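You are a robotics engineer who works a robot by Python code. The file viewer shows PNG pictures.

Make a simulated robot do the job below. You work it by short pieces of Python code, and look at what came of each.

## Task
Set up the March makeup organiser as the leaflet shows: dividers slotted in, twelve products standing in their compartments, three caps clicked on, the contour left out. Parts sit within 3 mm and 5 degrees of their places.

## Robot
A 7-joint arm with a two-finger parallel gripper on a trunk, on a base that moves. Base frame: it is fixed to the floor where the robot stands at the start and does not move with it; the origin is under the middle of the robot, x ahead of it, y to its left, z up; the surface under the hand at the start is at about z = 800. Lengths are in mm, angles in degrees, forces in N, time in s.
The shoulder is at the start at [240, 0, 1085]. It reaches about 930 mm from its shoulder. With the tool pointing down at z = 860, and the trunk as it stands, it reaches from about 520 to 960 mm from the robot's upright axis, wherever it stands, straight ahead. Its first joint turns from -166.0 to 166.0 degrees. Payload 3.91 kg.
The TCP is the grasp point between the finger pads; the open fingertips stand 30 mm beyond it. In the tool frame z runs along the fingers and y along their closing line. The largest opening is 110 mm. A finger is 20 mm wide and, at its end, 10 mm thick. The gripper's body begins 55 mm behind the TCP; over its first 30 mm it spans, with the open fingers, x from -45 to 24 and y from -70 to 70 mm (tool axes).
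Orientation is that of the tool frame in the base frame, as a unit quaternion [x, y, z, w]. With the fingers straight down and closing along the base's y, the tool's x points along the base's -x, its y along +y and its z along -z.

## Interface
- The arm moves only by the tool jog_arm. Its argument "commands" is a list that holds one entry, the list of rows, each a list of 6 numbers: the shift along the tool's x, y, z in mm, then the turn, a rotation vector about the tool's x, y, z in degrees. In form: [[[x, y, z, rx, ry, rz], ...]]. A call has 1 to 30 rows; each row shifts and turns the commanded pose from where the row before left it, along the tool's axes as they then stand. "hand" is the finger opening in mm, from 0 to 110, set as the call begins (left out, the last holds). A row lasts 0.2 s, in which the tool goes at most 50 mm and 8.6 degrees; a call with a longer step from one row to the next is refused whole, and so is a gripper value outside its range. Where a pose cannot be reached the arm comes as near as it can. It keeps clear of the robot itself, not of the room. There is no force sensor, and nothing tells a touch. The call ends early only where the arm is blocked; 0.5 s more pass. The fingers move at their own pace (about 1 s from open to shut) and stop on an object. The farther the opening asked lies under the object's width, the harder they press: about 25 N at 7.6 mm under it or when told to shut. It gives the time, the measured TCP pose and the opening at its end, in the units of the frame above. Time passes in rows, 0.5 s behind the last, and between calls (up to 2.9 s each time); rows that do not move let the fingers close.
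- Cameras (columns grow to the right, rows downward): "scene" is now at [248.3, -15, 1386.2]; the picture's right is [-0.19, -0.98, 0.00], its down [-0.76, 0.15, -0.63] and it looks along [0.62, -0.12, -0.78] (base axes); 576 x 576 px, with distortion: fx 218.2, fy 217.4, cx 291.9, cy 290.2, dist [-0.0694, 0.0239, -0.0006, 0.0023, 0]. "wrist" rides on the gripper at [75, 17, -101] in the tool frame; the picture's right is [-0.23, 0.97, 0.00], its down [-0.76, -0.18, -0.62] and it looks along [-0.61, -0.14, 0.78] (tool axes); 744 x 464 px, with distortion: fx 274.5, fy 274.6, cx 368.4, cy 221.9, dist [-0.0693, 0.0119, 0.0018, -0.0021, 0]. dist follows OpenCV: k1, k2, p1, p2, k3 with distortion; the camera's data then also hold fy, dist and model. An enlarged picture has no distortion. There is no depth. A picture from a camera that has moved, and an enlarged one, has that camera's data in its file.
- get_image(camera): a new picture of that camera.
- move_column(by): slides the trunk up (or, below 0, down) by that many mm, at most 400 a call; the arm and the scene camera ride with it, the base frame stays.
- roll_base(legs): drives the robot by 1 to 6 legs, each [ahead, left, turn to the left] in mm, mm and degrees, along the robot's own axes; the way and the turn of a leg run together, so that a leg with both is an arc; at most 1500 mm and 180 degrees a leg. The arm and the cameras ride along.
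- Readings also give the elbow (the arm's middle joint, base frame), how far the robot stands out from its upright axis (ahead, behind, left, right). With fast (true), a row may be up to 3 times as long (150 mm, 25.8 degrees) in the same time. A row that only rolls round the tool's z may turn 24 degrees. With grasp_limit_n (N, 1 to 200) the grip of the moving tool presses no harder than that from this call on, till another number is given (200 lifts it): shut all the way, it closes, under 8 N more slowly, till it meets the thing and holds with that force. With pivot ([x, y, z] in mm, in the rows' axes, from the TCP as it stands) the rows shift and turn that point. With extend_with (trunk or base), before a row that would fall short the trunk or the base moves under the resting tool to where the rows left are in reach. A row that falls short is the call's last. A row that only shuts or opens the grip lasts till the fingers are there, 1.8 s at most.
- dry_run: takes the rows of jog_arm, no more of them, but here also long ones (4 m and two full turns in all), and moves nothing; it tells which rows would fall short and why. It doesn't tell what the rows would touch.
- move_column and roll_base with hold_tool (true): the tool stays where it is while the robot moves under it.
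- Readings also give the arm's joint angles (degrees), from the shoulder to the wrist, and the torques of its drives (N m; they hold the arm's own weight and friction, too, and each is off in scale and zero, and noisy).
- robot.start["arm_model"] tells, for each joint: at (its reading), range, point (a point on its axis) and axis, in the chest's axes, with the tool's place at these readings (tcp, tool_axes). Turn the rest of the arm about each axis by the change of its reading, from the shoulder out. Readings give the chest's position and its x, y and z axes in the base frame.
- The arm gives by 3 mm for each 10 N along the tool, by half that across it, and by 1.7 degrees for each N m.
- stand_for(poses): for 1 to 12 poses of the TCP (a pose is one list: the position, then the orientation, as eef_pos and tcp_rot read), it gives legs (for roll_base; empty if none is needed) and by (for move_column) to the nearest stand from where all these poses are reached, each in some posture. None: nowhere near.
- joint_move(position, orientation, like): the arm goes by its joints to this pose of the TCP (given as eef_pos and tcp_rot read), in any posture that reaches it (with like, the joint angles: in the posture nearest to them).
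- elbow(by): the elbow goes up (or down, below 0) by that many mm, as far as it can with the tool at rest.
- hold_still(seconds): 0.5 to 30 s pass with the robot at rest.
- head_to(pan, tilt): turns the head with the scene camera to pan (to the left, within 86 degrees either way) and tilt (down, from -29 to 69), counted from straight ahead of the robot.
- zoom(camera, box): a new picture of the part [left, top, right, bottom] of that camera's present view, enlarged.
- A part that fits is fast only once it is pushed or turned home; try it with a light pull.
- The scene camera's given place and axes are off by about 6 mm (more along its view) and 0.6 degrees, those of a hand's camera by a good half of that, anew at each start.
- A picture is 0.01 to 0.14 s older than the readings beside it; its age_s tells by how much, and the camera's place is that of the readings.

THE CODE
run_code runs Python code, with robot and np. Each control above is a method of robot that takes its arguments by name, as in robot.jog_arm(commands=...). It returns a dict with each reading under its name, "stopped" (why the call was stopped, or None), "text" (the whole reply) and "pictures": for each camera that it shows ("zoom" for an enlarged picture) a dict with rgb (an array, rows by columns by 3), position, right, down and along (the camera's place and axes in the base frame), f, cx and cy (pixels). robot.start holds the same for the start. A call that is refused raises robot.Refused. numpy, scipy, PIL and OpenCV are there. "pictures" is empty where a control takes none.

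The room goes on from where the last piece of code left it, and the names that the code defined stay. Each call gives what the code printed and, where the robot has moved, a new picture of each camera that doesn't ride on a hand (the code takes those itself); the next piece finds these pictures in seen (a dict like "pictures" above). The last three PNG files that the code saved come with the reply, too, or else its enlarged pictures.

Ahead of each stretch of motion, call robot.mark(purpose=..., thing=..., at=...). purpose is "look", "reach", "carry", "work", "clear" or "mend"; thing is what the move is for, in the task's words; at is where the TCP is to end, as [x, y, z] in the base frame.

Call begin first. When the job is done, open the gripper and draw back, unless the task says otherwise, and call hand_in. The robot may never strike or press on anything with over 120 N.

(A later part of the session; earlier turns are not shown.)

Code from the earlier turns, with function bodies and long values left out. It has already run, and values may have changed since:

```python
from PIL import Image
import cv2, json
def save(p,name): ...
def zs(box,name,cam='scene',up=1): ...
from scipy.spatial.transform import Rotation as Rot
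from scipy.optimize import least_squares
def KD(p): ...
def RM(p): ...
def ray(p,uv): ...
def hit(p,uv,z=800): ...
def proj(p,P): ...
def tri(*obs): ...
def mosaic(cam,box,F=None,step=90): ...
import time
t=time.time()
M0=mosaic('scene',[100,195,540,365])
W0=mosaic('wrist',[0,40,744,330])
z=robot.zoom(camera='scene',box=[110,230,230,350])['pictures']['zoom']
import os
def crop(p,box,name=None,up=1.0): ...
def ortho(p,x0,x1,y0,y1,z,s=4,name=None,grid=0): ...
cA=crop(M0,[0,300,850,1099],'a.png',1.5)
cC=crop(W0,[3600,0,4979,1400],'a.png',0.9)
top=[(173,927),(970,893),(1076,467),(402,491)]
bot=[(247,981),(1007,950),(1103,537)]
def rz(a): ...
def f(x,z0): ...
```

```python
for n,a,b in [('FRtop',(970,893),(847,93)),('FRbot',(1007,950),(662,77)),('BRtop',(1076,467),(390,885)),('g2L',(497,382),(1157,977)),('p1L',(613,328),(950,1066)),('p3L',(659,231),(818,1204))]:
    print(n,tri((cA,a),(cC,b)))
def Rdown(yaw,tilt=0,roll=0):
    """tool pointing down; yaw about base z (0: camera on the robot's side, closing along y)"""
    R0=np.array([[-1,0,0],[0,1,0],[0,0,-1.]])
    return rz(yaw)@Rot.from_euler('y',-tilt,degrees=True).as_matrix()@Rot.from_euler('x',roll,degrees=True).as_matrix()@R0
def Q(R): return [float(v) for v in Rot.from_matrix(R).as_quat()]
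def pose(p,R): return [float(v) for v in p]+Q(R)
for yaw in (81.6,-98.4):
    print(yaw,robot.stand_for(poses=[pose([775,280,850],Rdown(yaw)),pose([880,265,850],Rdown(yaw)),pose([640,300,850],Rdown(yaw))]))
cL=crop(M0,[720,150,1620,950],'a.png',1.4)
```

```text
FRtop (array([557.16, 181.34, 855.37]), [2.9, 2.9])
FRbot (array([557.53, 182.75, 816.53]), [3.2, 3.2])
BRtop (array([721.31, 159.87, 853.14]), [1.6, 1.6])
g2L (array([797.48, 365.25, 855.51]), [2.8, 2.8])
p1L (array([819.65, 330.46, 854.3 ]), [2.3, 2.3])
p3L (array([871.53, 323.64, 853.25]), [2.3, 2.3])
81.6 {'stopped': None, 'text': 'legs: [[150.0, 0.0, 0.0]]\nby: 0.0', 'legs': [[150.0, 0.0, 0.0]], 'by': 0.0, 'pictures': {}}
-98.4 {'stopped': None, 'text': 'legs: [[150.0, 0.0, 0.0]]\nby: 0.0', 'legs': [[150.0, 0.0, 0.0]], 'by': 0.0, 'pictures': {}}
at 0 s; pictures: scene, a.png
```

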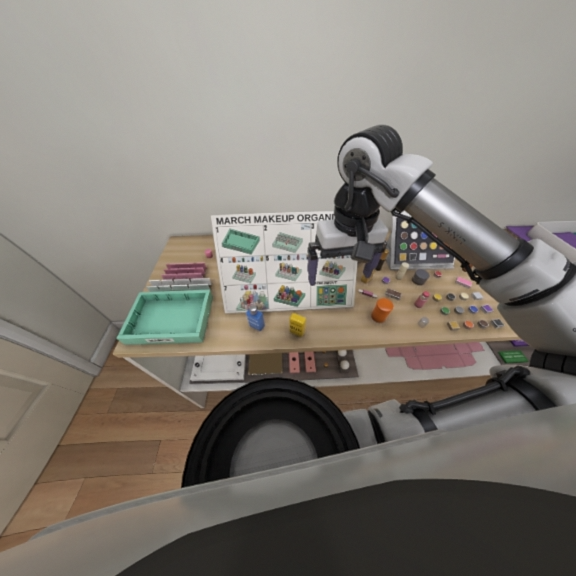

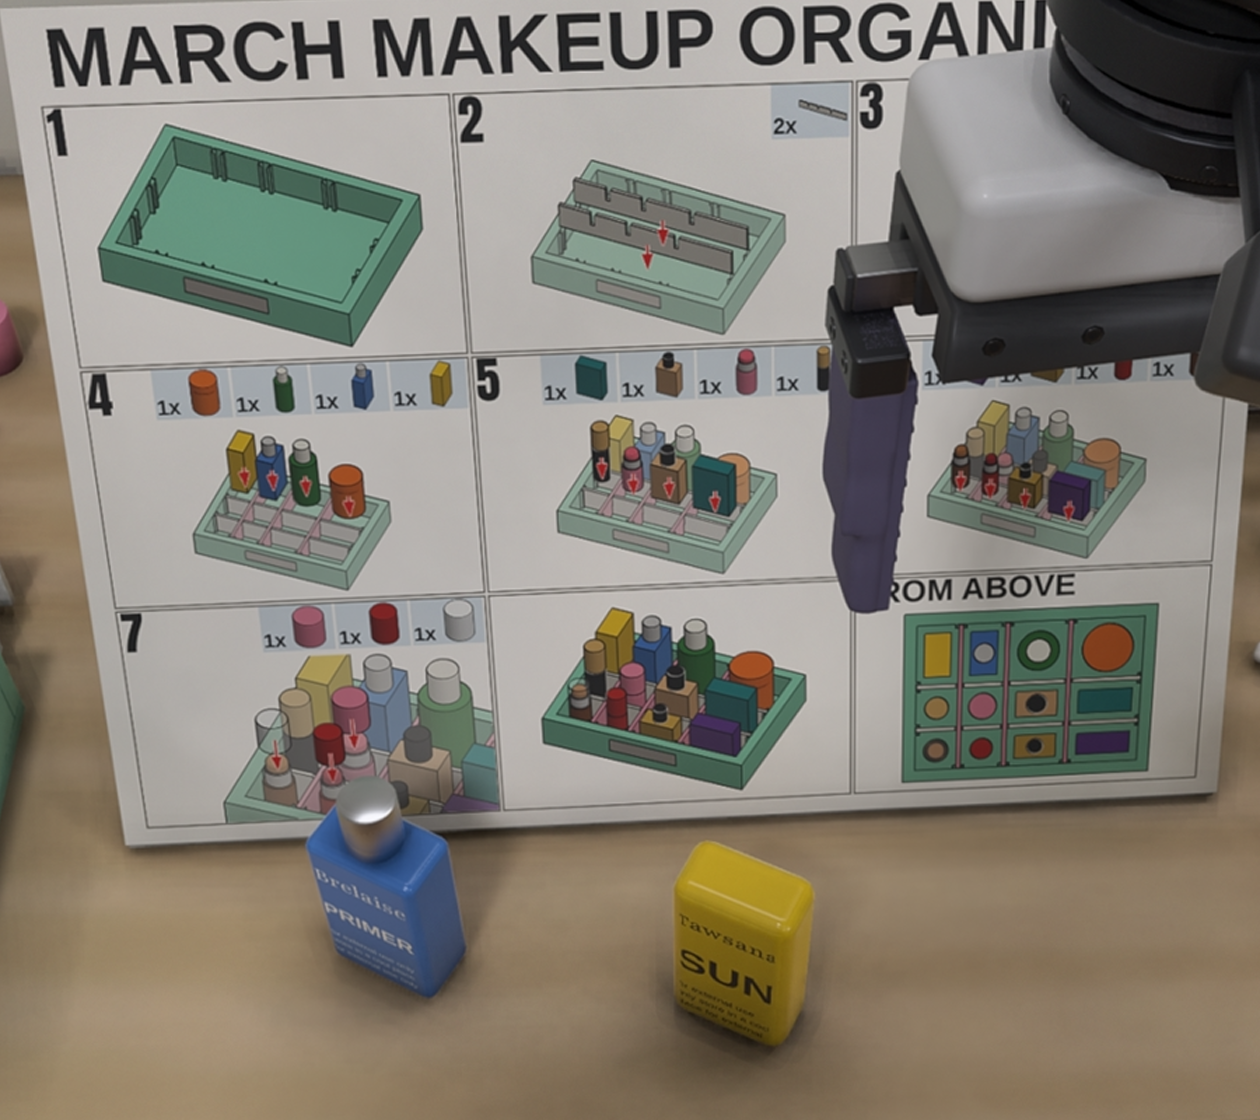

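```python
ZT=815
# leaflet: bottom corners on the table, left edge and top edge lines
BL=hit(cL,(125,847),ZT);BR=hit(cL,(1216,793),ZT);print(BL,BR,np.linalg.norm(BL-BR))
ex=(BR-BL)/np.linalg.norm(BR-BL)
o,d=ray(cL,(3,8)); t=((BL-o)@ex)/(d@ex); TL=o+t*d; print('TL',TL,np.linalg.norm(TL-BL),np.degrees(np.arctan2(TL[2]-BL[2],np.linalg.norm((TL-BL)[:2]))))
zT=robot.zoom(camera='scene',box=[290,250,386,346])['pictures']['zoom']
zt=crop(zT,[140,190,360,360],None,5)
src=np.float32(proj(zt,[hit(cL,uv,ZT) for uv in [(905,614),(1159,603),(1147,770),(902,782)]]))
Hh=cv2.getPerspectiveTransform(src,np.float32([[50,50],[50+232*5,50],[50+232*5,50+164*5],[50,50+164*5]]))
Image.fromarray(cv2.warpPerspective(zt['rgb'],Hh,(1260,920),flags=cv2.INTER_CUBIC)).save('a.png')
```

```text
[650.28 121.86 815.  ] [ 597.08 -282.1   815.  ] 407.44610475938134
TL [ 804.31  101.58 1062.49] 292.2085330808013 57.88172218001701
at 0 s; pictures: a.png
```

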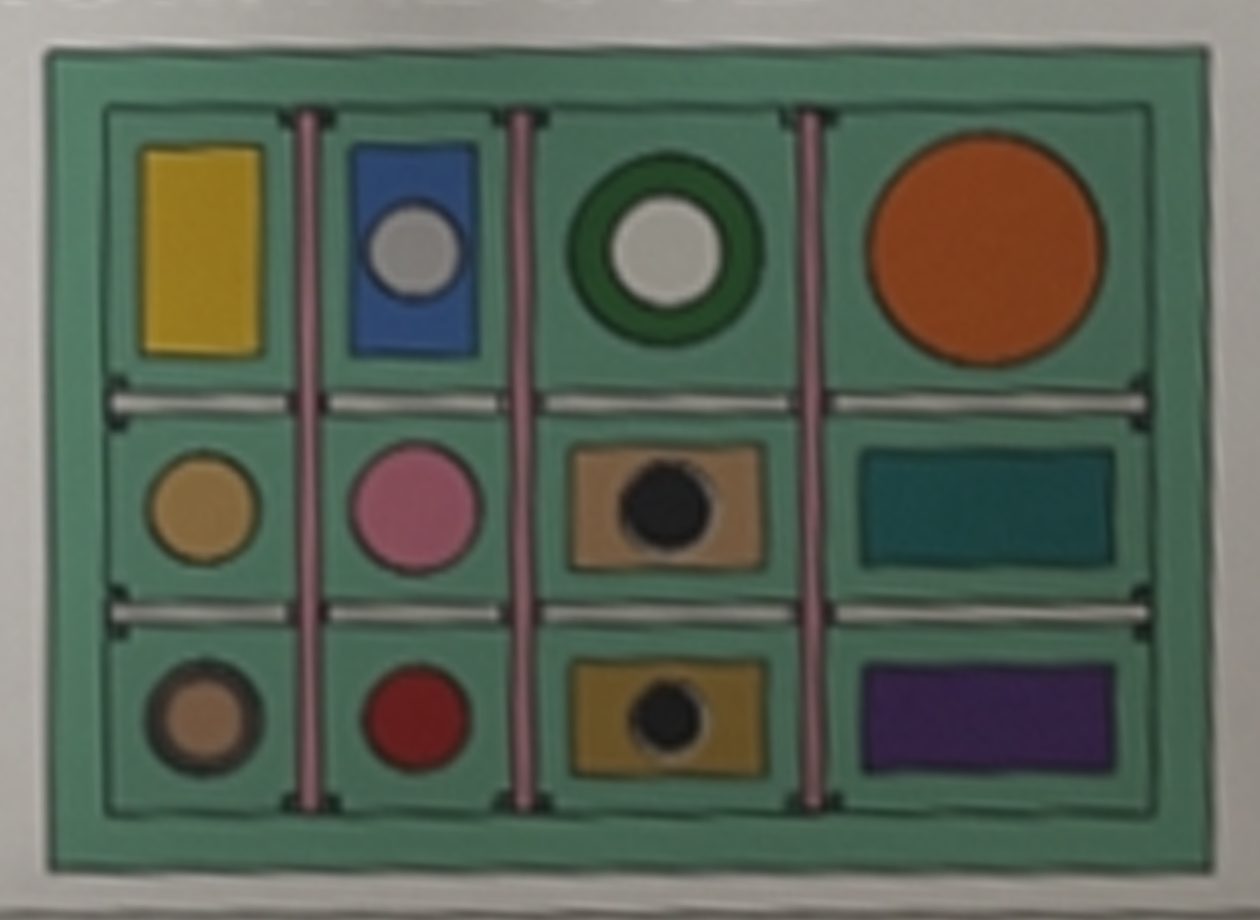

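```python
from scipy.spatial.transform import Slerp
ST={}
LOG=[]
def upd(r):
    if 'eef_pos' in r:
        ST['p']=np.array(r['eef_pos'],float);ST['R']=Rot.from_quat(r['tcp_rot']).as_matrix();ST['r']=r
        LOG.append({k:v for k,v in r.items() if k not in('pictures','text')})
    return r
upd(robot.start)
def ypr(R):
    R0=np.array([[-1,0,0],[0,1,0],[0,0,-1.]])
    e=Rot.from_matrix(R@R0.T).as_euler('ZYX',degrees=True);return np.array([e[0],-e[1],e[2]])
def show(r=None):
    r=r or ST['r']
    print('t',r['time'],'p',ST['p'],'ypr',ypr(ST['R']),'grip',r['gripper_width'],'stop',r['stopped'],'\n  q',r['joint angles'],'elbow',r['elbow'],'base',r['robot x, y, heading'],'chest',r['chest position'],'\n  tq',r['joint torques'])
def plan(wps,v=45,w=8.0,blend=40,acc=16,vend=None,start=None):
    """wps: list of (pos,R or None). gives poses, one for each row, on a rounded path"""
    p0,R0=start or (ST['p'],ST['R'])
    P=[np.array(p0,float)];Rs=[R0]
    for p,R in wps: P.append(np.array(p,float));Rs.append(Rs[-1] if R is None else R)
    n=len(P)-1
    rv=[Rot.from_matrix(Rs[i].T@Rs[i+1]).as_rotvec() for i in range(n)]
    L=np.array([max(np.linalg.norm(P[i+1]-P[i]),np.degrees(np.linalg.norm(rv[i]))*v/w,1e-3) for i in range(n)])
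    S=np.r_[0,np.cumsum(L)]
    bl=[0]+[min(blend if np.isscalar(blend) else blend[i],L[i]/2,L[i+1]/2) for i in range(n-1)]+[0]
    def frac(s,i):
        # progress on leg i, with parabolic blends at its ends
        def ramp(x,b): return max(x,0) if (b<=0 or abs(x)>=b) else (x+b)**2/(4*b)
        return (ramp(s-S[i],bl[i])-ramp(s-S[i+1],bl[i+1]))/L[i]
    def at(s):
        p=P[0].copy();R=Rs[0].copy()
        for i in range(n):
            f=frac(s,i);p=p+f*(P[i+1]-P[i]);R=R@Rot.from_rotvec(rv[i]*f).as_matrix()
        return p,R
    T=S[-1];dec=vend or acc
    for N in range(1,400):
        st=np.minimum(v,np.minimum(acc*(np.arange(N)+0.7),dec*(np.arange(N)[::-1]+0.6)))
        if st.sum()>=T:break
    st*=T/st.sum()
    return [at(s) for s in np.cumsum(st)]
def torows(poses,start=None):
    p,R=start or (ST['p'],ST['R']);rows=[]
    for q,Rq in poses:
        rows.append([float(x) for x in np.r_[R.T@(q-p),np.degrees(Rot.from_matrix(R.T@Rq).as_rotvec())]]);p,R=q,Rq
    return rows
def go(wps,hand=None,pad=0,start=None,quiet=False,kw={},**k):
    rows=torows(plan(wps,start=start,**k),start)+[[0.]*6]*pad
    nch=int(np.ceil(len(rows)/30));sz=int(np.ceil(len(rows)/nch))
    for i in range(0,len(rows),sz):
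        a=dict(commands=[rows[i:i+sz]],**kw)
        if hand is not None and i==0:a['hand']=float(hand)
        r=upd(robot.jog_arm(**a))
        if r['stopped']: print('STOPPED',r['stopped'],r['text']);break
    if not quiet: print(len(rows),'rows; err',ST['p']-np.array(wps[-1][0]));show()
    return r
def dry(wps,**k):
    ps=plan(wps,**k);step=max(1,int(np.ceil(len(ps)/30)))
    ps=ps[::-1][::step][::-1]
    r=robot.dry_run(commands=[torows(ps)]);print(len(ps),step,r['text']);return r
robot.mark(purpose='reach',thing='first grey divider',at=[765,272,865])
r=upd(robot.roll_base(legs=[[60,120,-8]]));show();print(r['text'])
```

```text
t 1.8 p [ 568.6 -124.2 1081.6] ypr [-7.8 -0.   0. ] grip 110.0 stop None 
  q [94.3, 99.4, -59.9, 125.8, -63.6, 107.8, -141.8] elbow [262.1, -269.0, 1161.7] base [71.7, 116.2, -7.8] chest [206.4, 96.5, 1084.4] 
  tq [-1.29, 14.82, 6.66, -3.32, -0.31, -0.17, 0.13]
time: 1.8
eef_pos: [568.6, -124.2, 1081.6]
tcp_rot: [0.068, 0.998, 0.0, 0.0]
gripper_width: 110.0
joint angles: [94.3, 99.4, -59.9, 125.8, -63.6, 107.8, -141.8]
joint torques: [-1.29, 14.82, 6.66, -3.32, -0.31, -0.17, 0.13]
elbow: [262.1, -269.0, 1161.7]
trunk travel left (down, up): [-600.0, 82.0]
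robot x, y, heading: [71.7, 116.2, -7.8]
stands out: [580.0, 340.0, 340.0, 426.0]
chest position: [206.4, 96.5, 1084.4]
chest axes: [[0.9907, -0.1359, -0.0002], [0.1359, 0.9907, -0.0002], [0.0002, 0.0002, 1.0]]
head pan, tilt: [-10.9, 51.0]
at 2 s; pictures: scene
```

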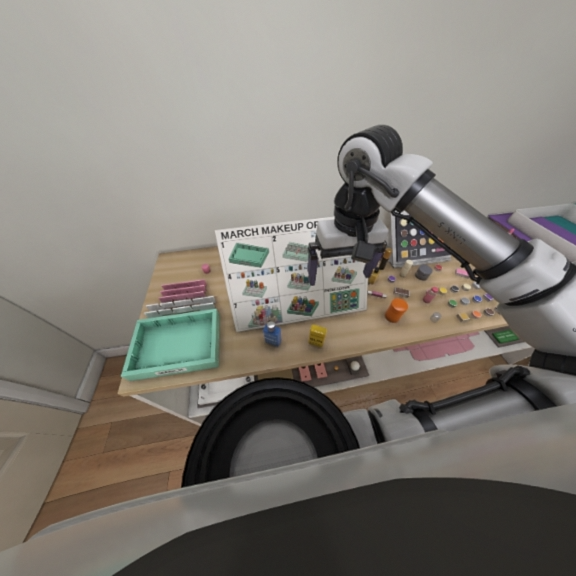

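```python
M1=mosaic('scene',[115,225,520,395]);print(M1['rgb'].shape)
crop(M1,[0,100,900,1150],'a.png',1.1)
crop(M1,[1100,0,2300,800],'b.png',1.1)
w1=robot.get_image(camera='wrist')['pictures']['wrist'];crop(w1,[0,0,744,464],'c.png',2)
dry([([640,230,1060],Rdown(-70)),([765,272,960],Rdown(-98.4)),([765,272,865],None),([875,255,865],None),([690,285,900],Rdown(-8.4)),([690,370,870],Rdown(-8.4))]);
```

```text
(1091, 2549, 3)
17 2 every row is in reach
at 2 s; pictures: scene, a.png, b.png, c.png
```

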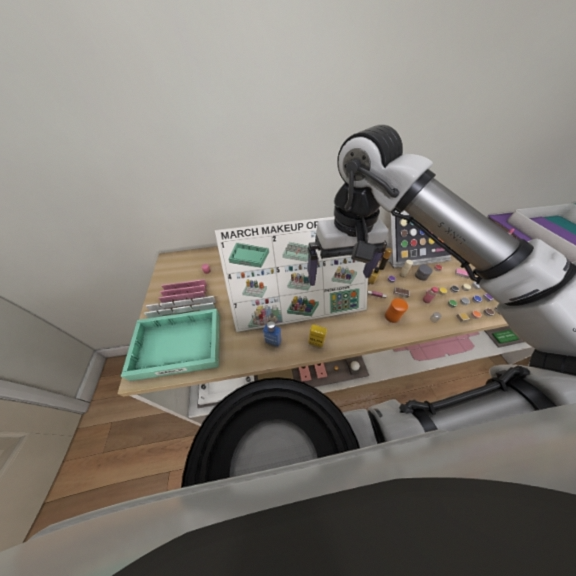

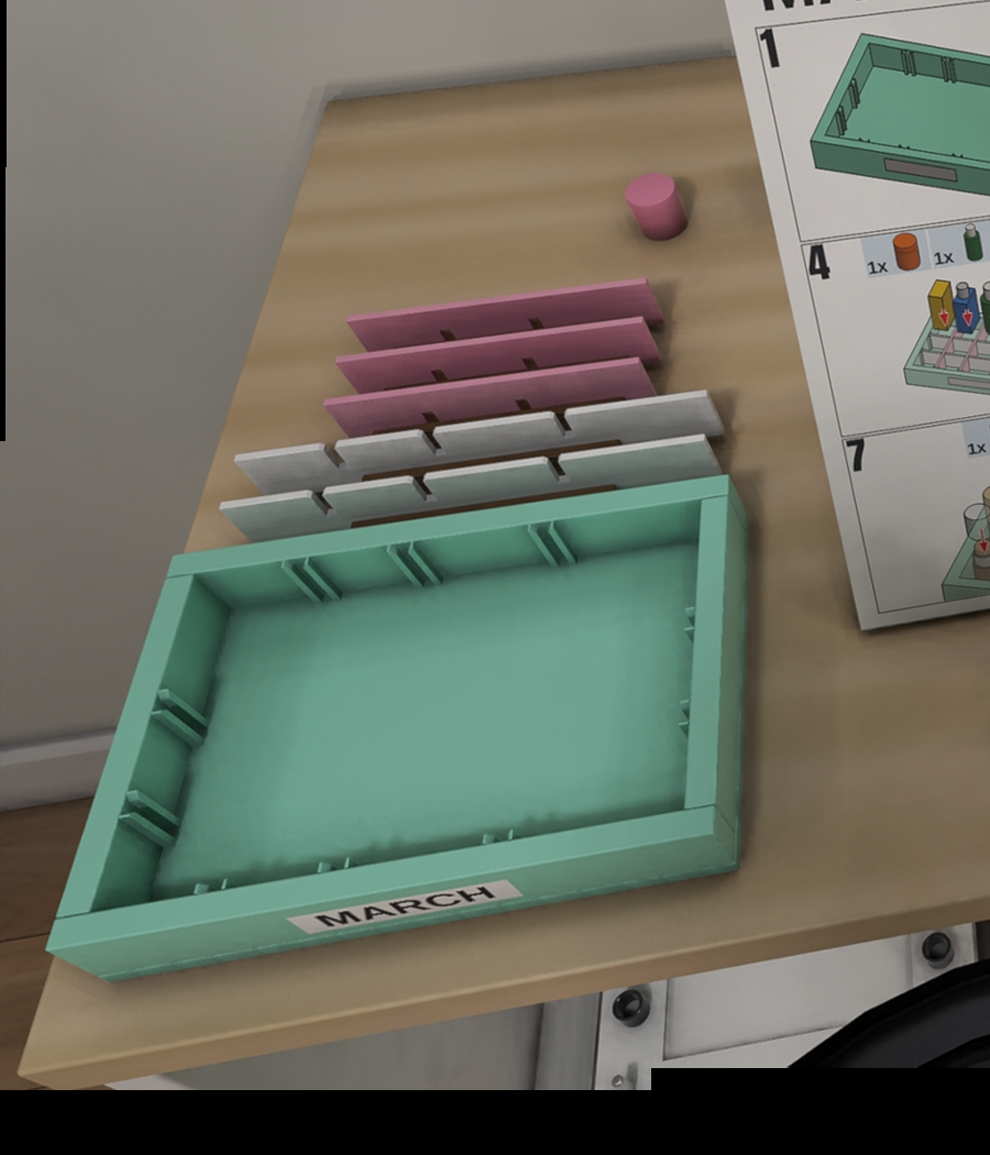

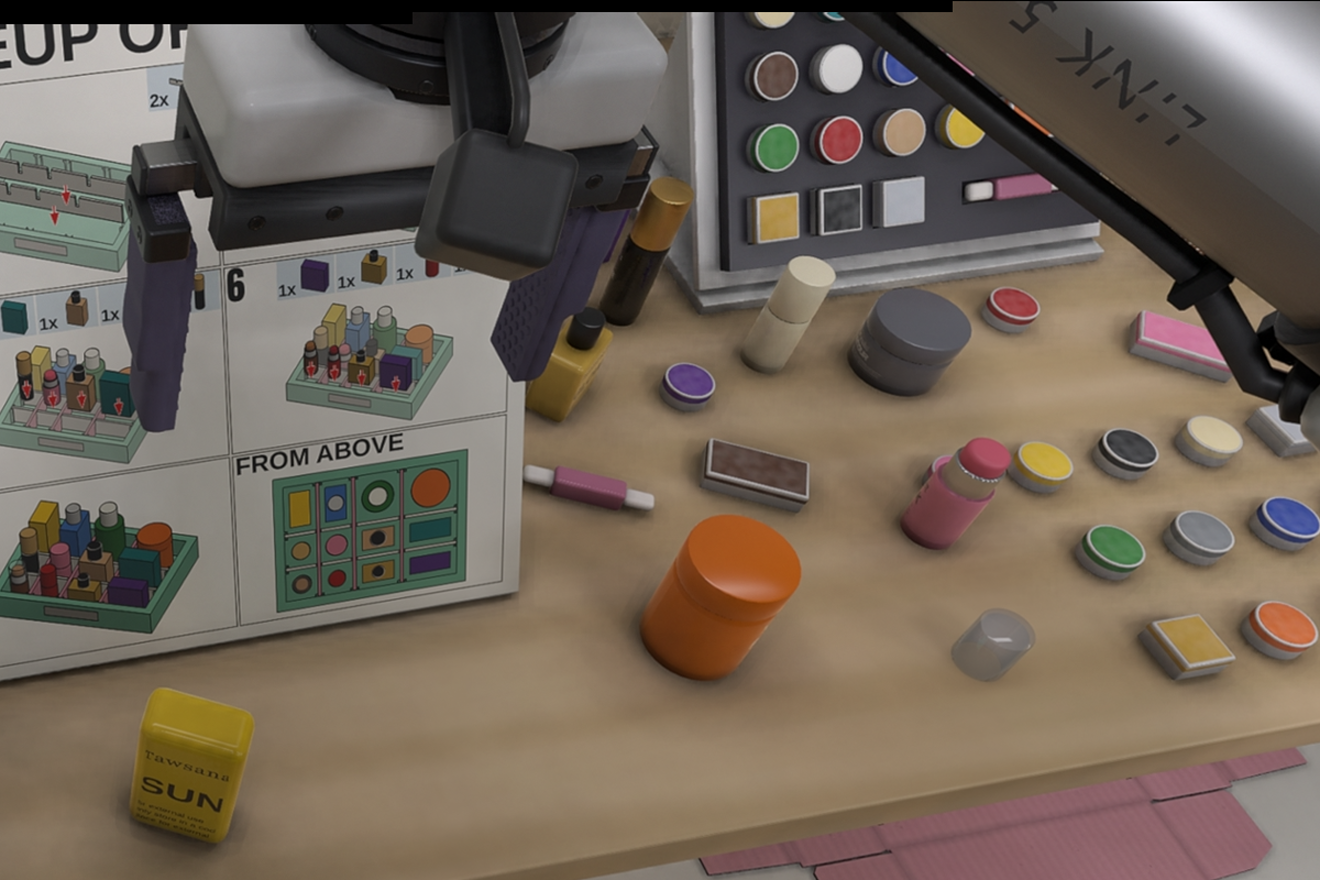

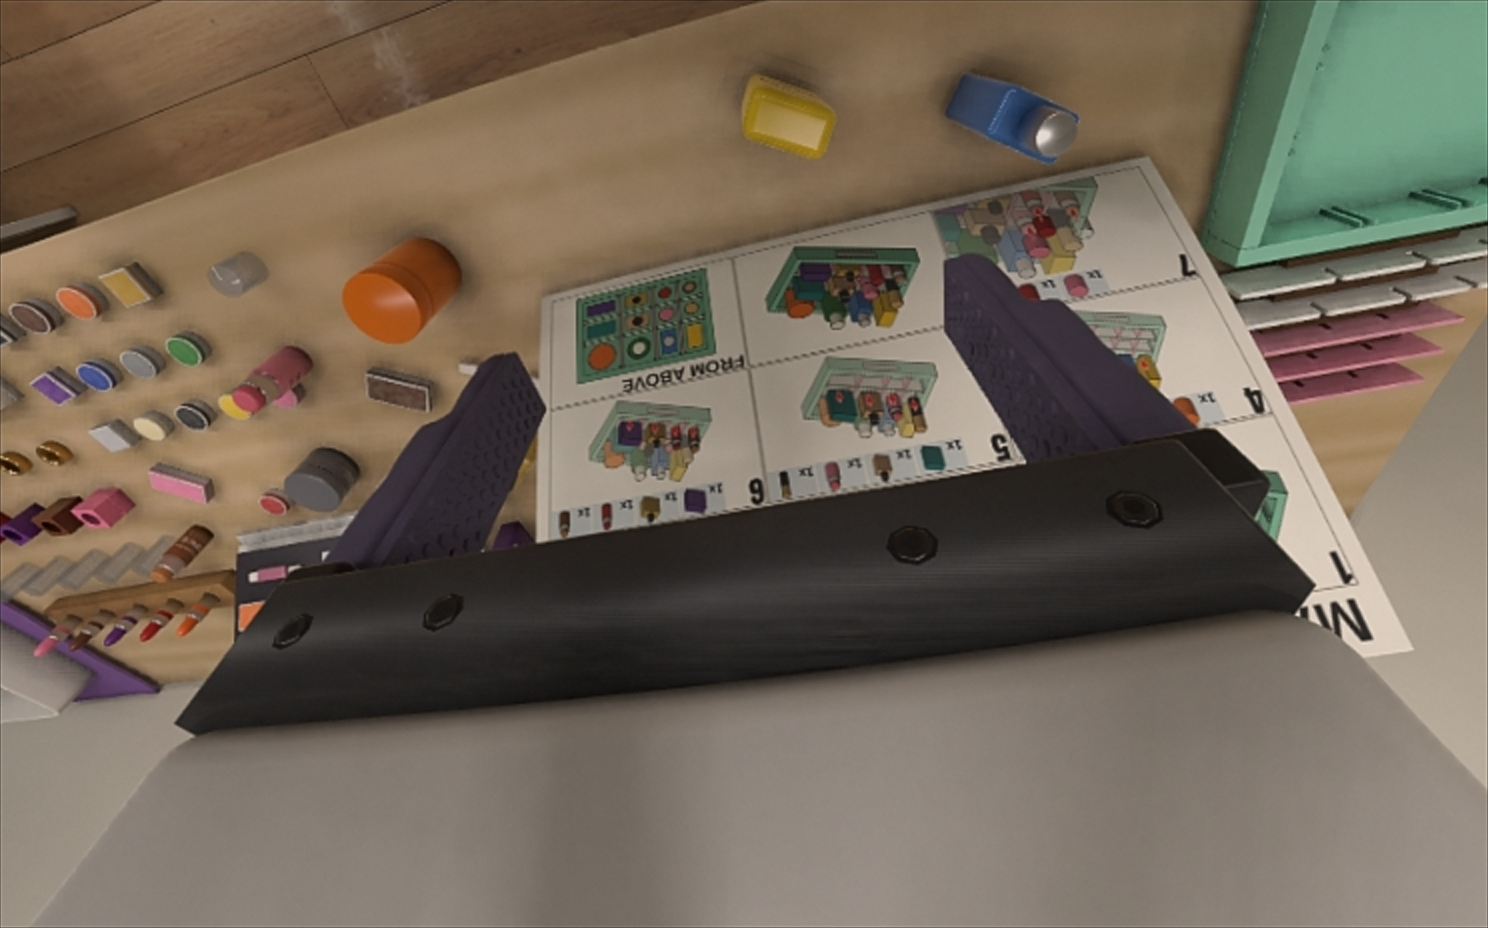

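```python
go([([610,130,1060],Rdown(-40)),([660,255,990],Rdown(-65))],hand=16,blend=90)
def wshot(name='a.png',up=2):
    w=robot.get_image(camera='wrist')['pictures']['wrist'];w['tcp']=(ST['p'].copy(),ST['R'].copy(),ST['r']['gripper_width'])
    crop(w,[0,0,744,464],name,up);return w
w2=wshot()
```

```text
12 rows; err [ 0.5  0.7 -0.1]
t 4.6 p [660.5 255.7 989.9] ypr [-65.25   0.28  -0.23] grip 15.8 stop None 
  q [30.4, 108.3, -82.1, 122.1, -70.2, 87.0, -30.2] elbow [595.4, -99.6, 1205.0] base [72.0, 116.6, -7.8] chest [206.6, 95.8, 1085.5] 
  tq [-1.06, 15.54, 7.86, -3.22, -0.17, -0.11, 0.17]
at 5 s; pictures: scene, a.png
```

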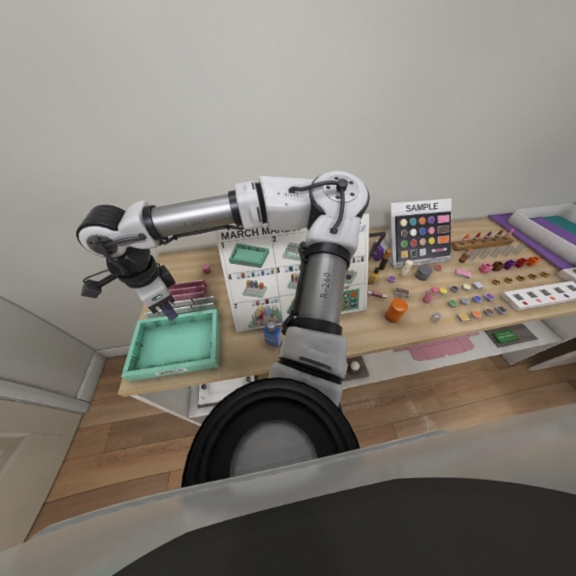

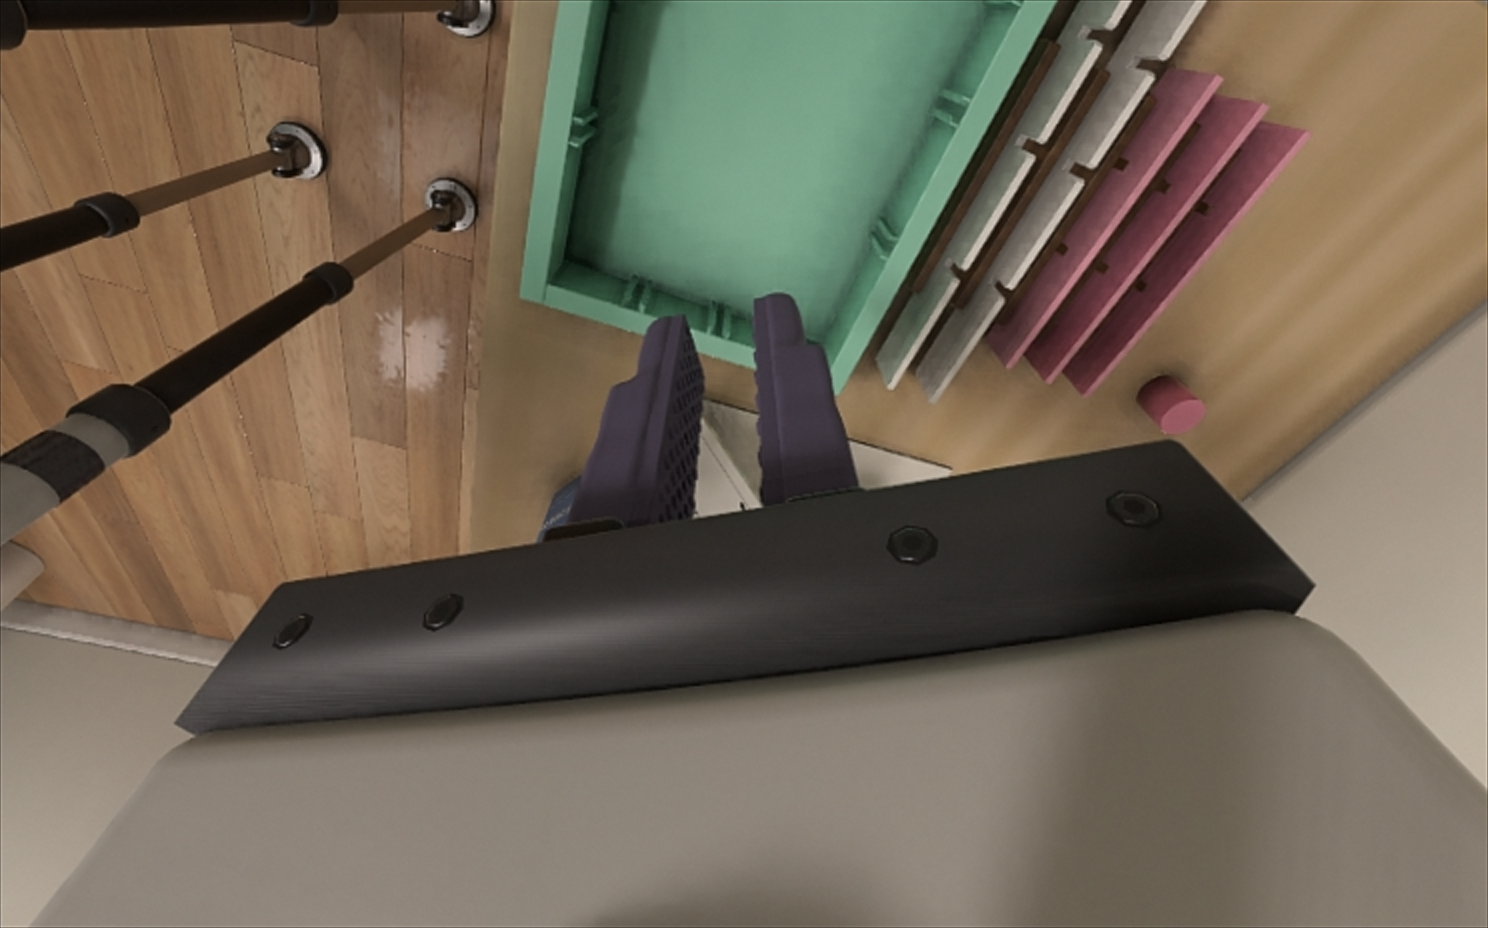

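```python
print(hit(w2,(225,102),0),hit(w2,(147,75),0),hit(w2,(235,8),0))
M2=mosaic('scene',[355,190,576,345]);print(M2['rgb'].shape)
crop(M2,[0,0,900,900],'a.png',1.4);crop(M2,[600,0,1600,900],'b.png',1.3)
W2=mosaic('wrist',[250,0,670,240]);print(W2['rgb'].shape);W2['tcp']=w2['tcp']
crop(W2,[0,0,W2['rgb'].shape[1],W2['rgb'].shape[0]],'c.png',0.5);
```

```text
[157.59 -56.23   0.  ] [-126.69   -5.27    0.  ] [216.61 259.49   0.  ]
(990, 1392, 3)
(1626, 2824, 3)
at 5 s; pictures: a.png, b.png, c.png
```

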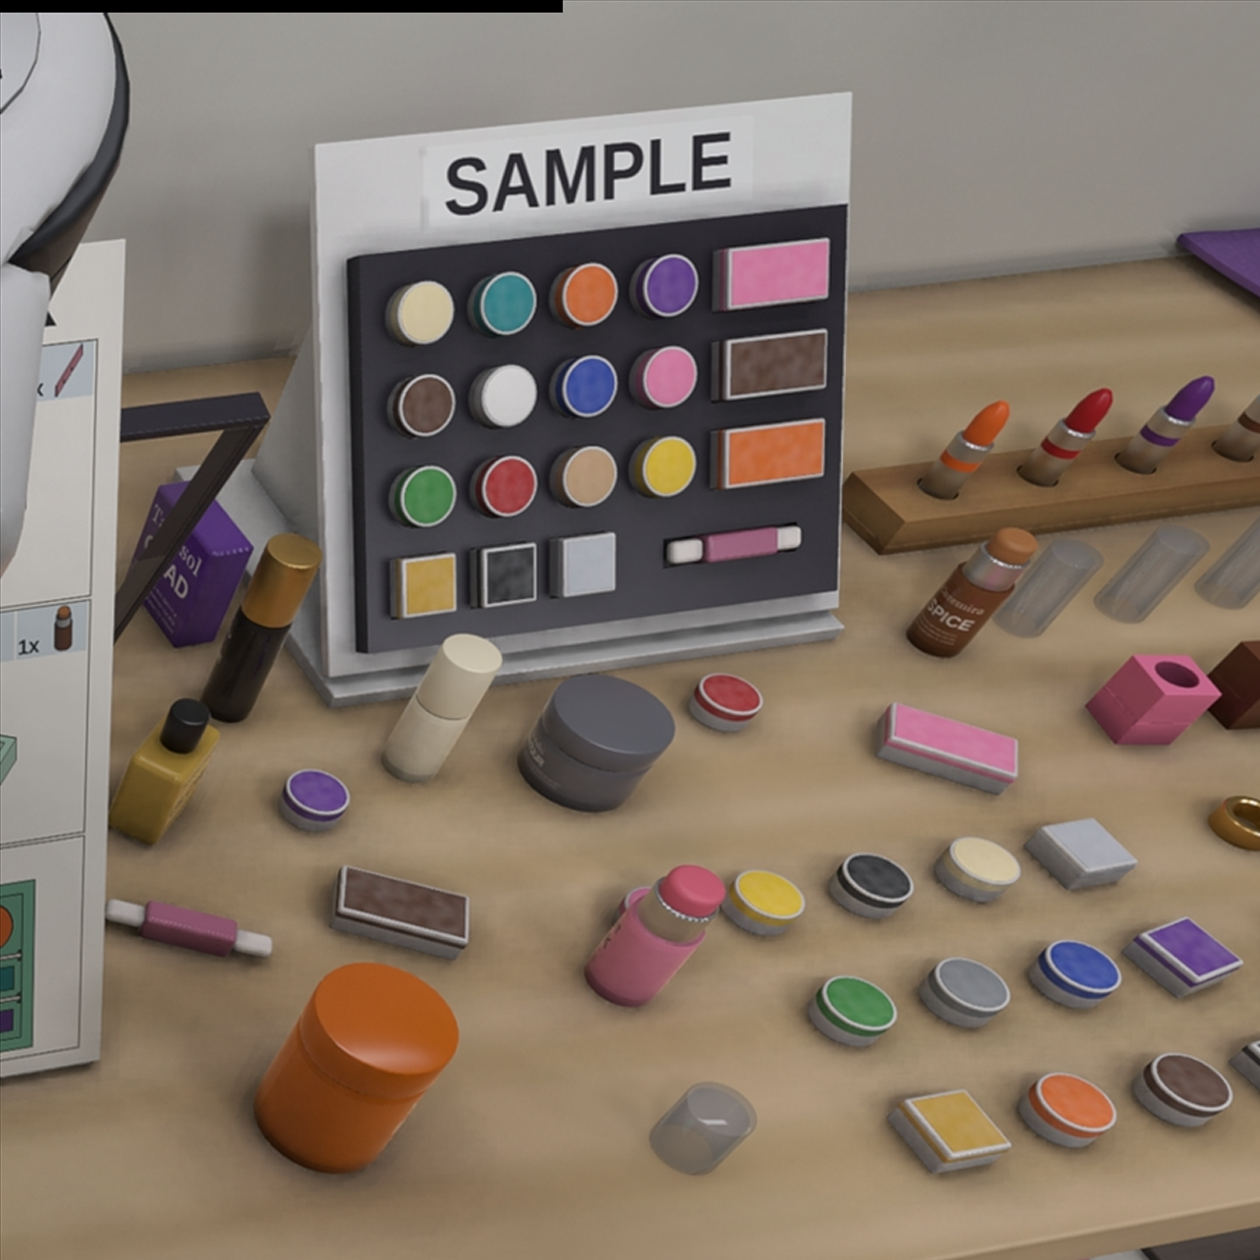

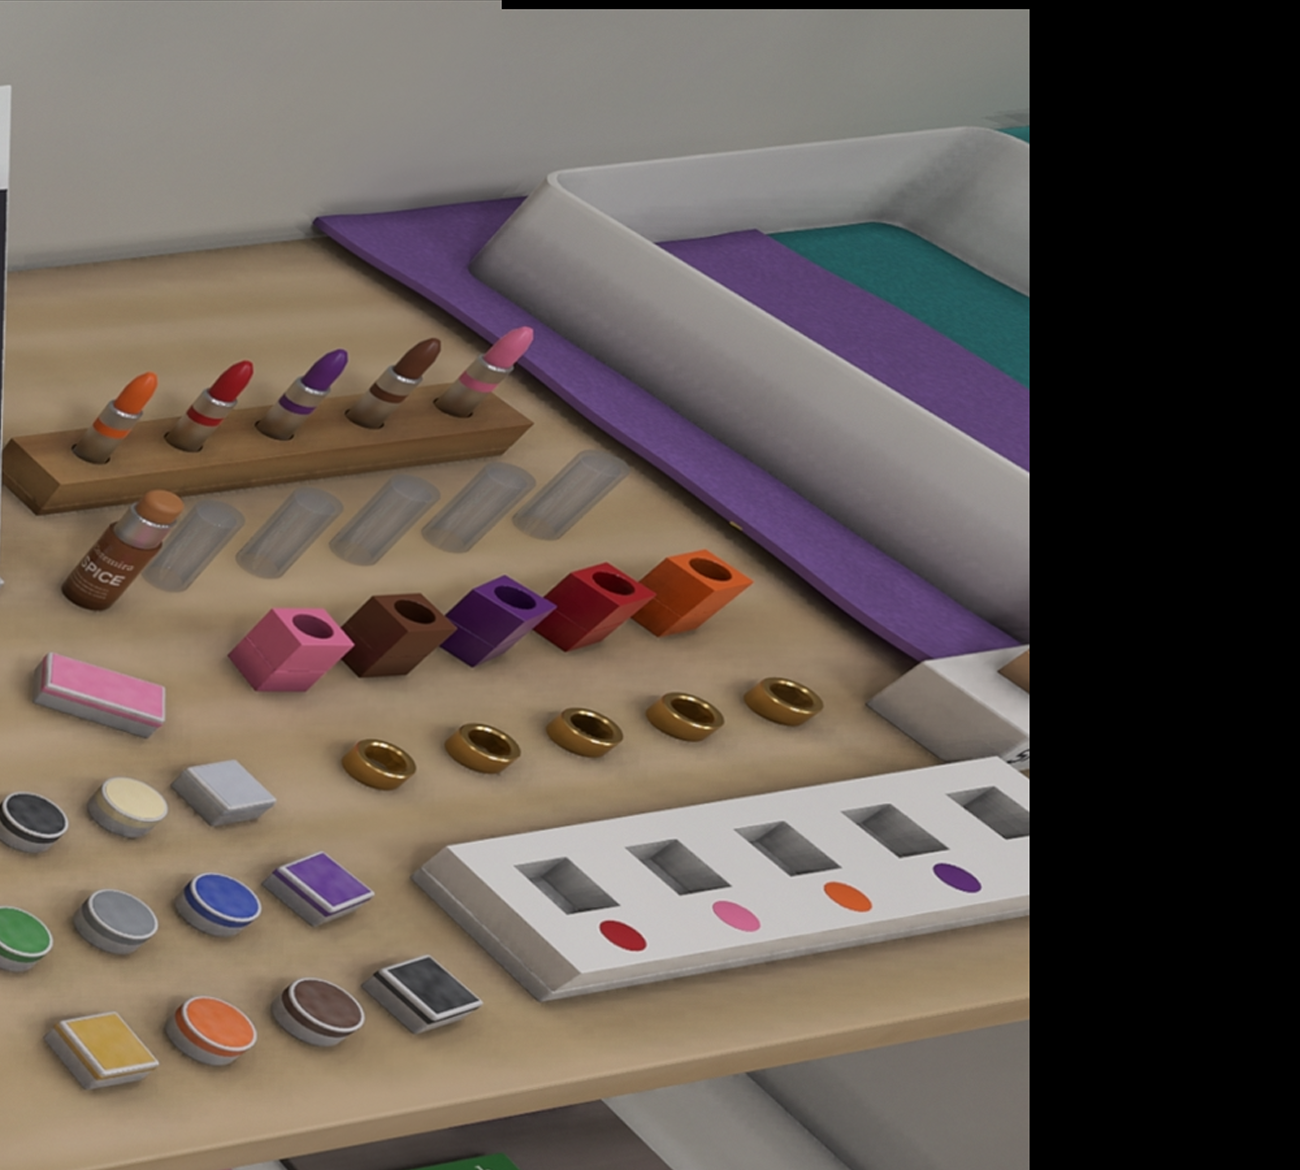

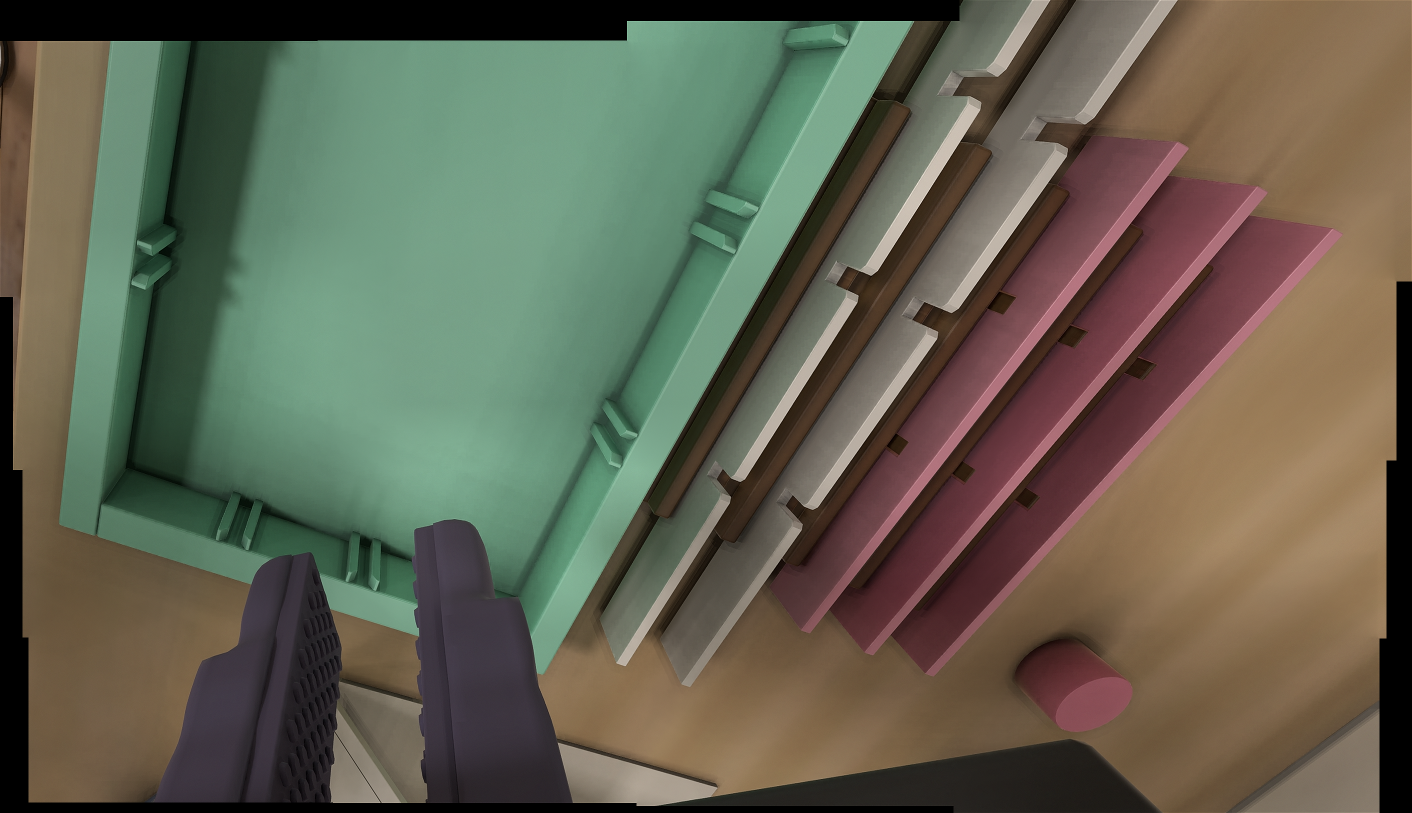

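```python
def grab(box,cam='wrist'):
    m=mosaic(cam,box);m['tcp']=(ST['p'].copy(),ST['R'].copy(),ST['r']['gripper_width']);return m
def full(m,name,W=1400):
    h,w=m['rgb'].shape[:2];return crop(m,[0,0,w,h],name,min(W/w,1100/h))
go([([760,272,945],Rdown(-98.4))])
w3=wshot()
W3=grab([150,0,680,260]);print(W3['rgb'].shape);f3=full(W3,'b.png',1500)
```

```text
7 rows; err [ 0.7 -0.3  0.2]
t 6.4 p [760.7 271.7 945.2] ypr [-98.28  -0.21  -0.42] grip 15.8 stop None 
  q [22.4, 106.5, -93.4, 104.3, -74.3, 82.6, -9.1] elbow [623.9, -59.6, 1187.1] base [72.0, 116.6, -7.8] chest [206.6, 95.8, 1085.5] 
  tq [-0.05, 18.35, 8.72, -2.45, -0.43, -0.28, 0.13]
(1762, 3557, 3)
at 6 s; pictures: scene, a.png, b.png
```

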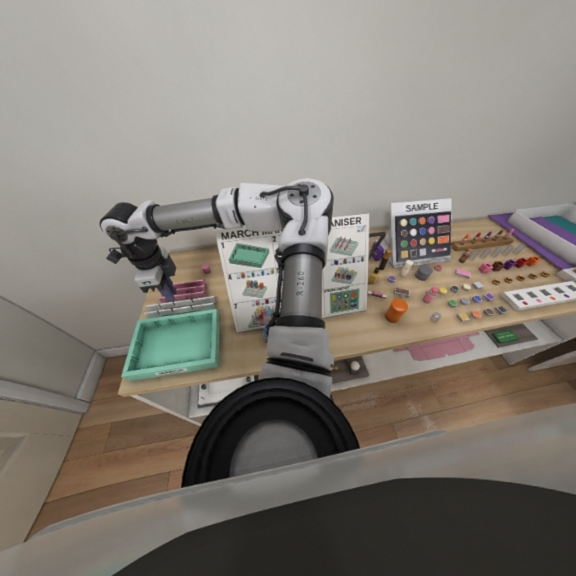

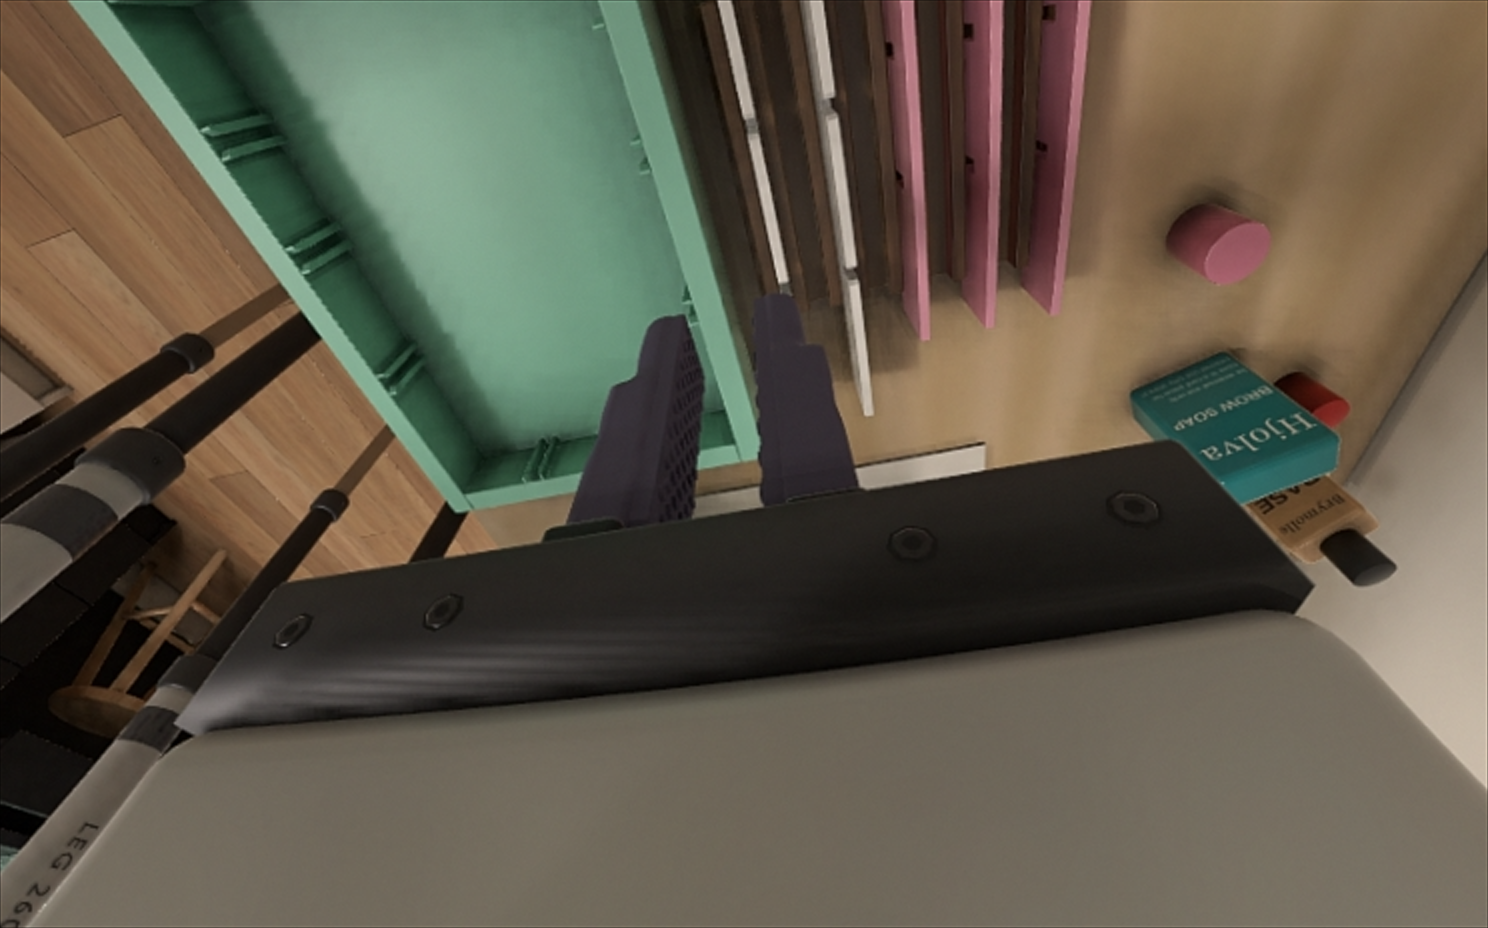

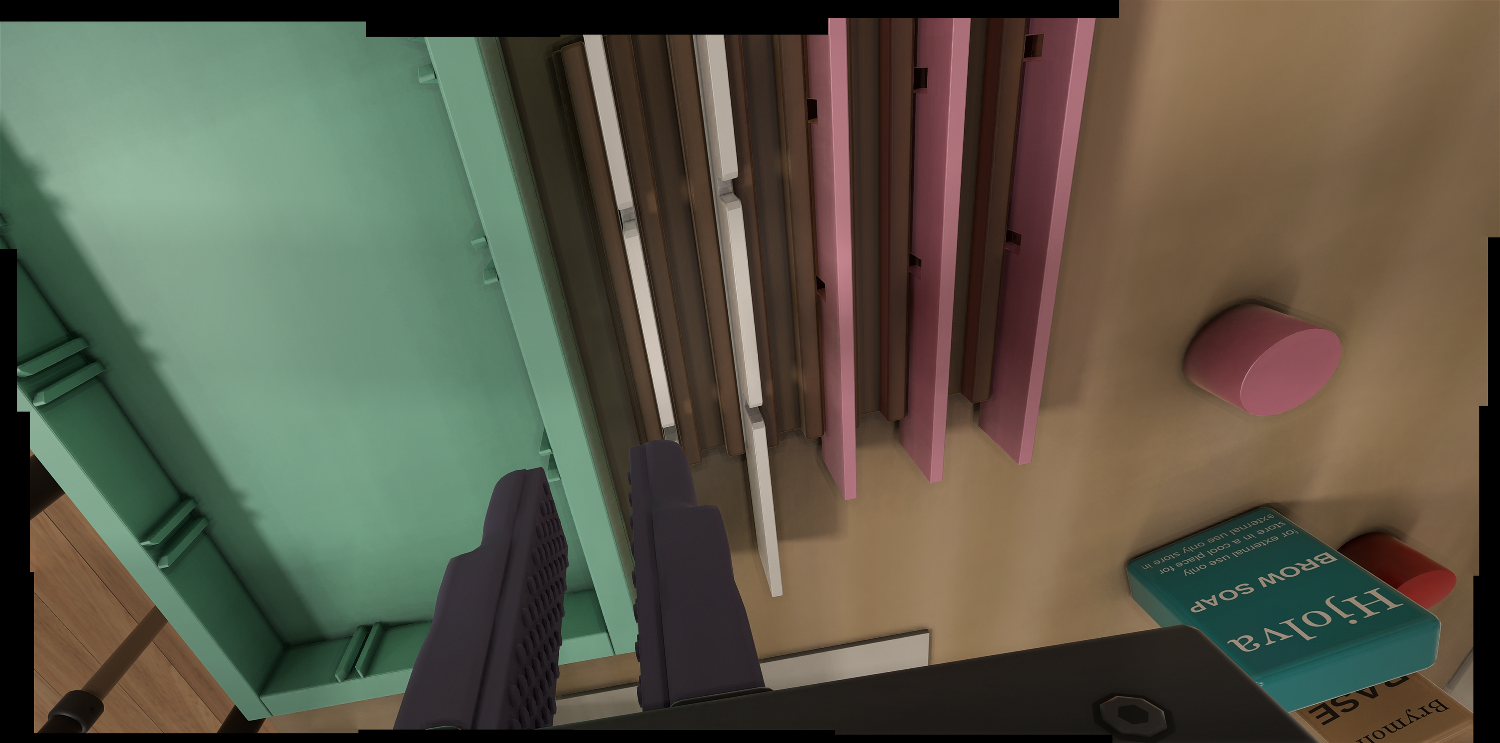

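```python
W0['tcp']=(np.array(robot.start['eef_pos']),Rot.from_quat(robot.start['tcp_rot']).as_matrix(),110)
def conv(a,uv,b):
    uv=np.array(uv,float);return (uv-[a['cx'],a['cy']])/a['f']*b['f']+[b['cx'],b['cy']]
f2=crop(W2,[0,0,W2['rgb'].shape[1],W2['rgb'].shape[0]],None,0.5)
cA1=crop(M1,[0,100,900,1150],None,1.1)
V=dict(M0=M0,M1=M1,W0=W0,W2=W2,W3=W3)
OBS={}
def add(view,c,pts):
    for k,uv in pts.items(): OBS[(view,k)]=conv(c,uv,V[view])
add('W2',f2,dict(FR=(60,525),FRi=(102,504),BR=(543,674),g1R=(622,665),g2R=(687,685),p1R=(807,631),p2R=(870,654),p3R=(930,675),p1L=(1183,145),p2L=(1262,189),p3L=(1334,232),cap=(1094,705)))
add('W3',f3,dict(FR=(248,720),FRi=(259,695),g2R=(777,596),p1R=(850,499),p2R=(936,481),p3R=(1025,463),cap=(1290,372),BRi=(607,631)))
add('W0',cC,dict(FR=(847,93),FRi=(863,163),BR=(390,885),BRi=(459,839),g2L=(1153,980),p1L=(948,1068),p2L=(880,1139),p3L=(817,1205)))
add('M0',cA,dict(FL=(173,927),FR=(970,893),BR=(1076,467),BL=(402,491),FRi=(942,863),BRi=(1036,494),FLi=(230,891),BLi=(422,516),g1L=(468,439),g2L=(497,384),g1R=(1058,419),g2R=(1073,365),p1L=(613,329),p2L=(637,280),p3L=(660,232),p1R=(997,317),p2R=(1012,267),p3R=(1027,221),cap=(1057,114)))
add('M1',cA1,dict(FL=(46,948),FR=(714,833),BR=(729,476),BL=(173,556),FRi=(684,809),BRi=(701,499),FLi=(90,912),BLi=(190,574),g1L=(221,506),g2L=(235,457),g1R=(704,437),g2R=(707,392),p1L=(325,402),p2L=(336,359),p3L=(347,318),p1R=(639,360),p2R=(642,319),p3R=(646,281),cap=(651,190)))
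def sheet(keys,name='a.png',half=20,up=5,cols=7,pts=None):
    ims=[]
    for k in keys:
        uv=(pts or OBS)[k];im=V[k[0]]['rgb'];n=2*half*up
        M=np.array([[up,0,n/2-uv[0]*up],[0,up,n/2-uv[1]*up]])
        t=cv2.warpAffine(im,M,(n,n),flags=cv2.INTER_CUBIC).astype(np.float32)
        lo,hi=np.percentile(t,[0.5,99.5]);t=np.clip((t-lo)/(hi-lo+1)*235+10,0,255).astype(np.uint8)
        c=n//2
        for a,b in[((c-14,c),(c-4,c)),((c+4,c),(c+14,c)),((c,c-14),(c,c-4)),((c,c+4),(c,c+14))]:cv2.line(t,a,b,(255,0,0),1)
        cv2.putText(t,'%s %s'%k,(3,13),0,0.45,(255,255,0),1);t[-1]=0;t[:,-1]=0;ims.append(t)
    while len(ims)%cols:ims.append(np.zeros_like(ims[0]))
    Image.fromarray(np.vstack([np.hstack(ims[i:i+cols]) for i in range(0,len(ims),cols)])).save(name)
sheet([k for k in OBS if k[0][0]=='W'],'a.png')
sheet([k for k in OBS if k[0][0]=='M'],'b.png',half=10,up=9,cols=8)
for k in ['FR','FRi','g2R','p1R','p2R','p3R','cap']: print(k,tri((W2,OBS['W2',k]),(W3,OBS['W3',k])))
```

```text
FR (array([560.44, 197.66, 832.33]), [0.9, 0.9])
FRi (array([573.84, 207.46, 831.23]), [0.8, 0.8])
g2R (array([792.77, 177.49, 829.12]), [1.5, 1.5])
p1R (array([825.83, 208.56, 828.63]), [1.4, 1.4])
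p2R (array([854.62, 204.  , 827.69]), [1.3, 1.3])
p3R (array([883.5 , 199.4 , 826.57]), [1.5, 1.5])
cap (array([970.48, 193.49, 813.75]), [1.5, 1.5])
at 6 s; pictures: a.png, b.png
```

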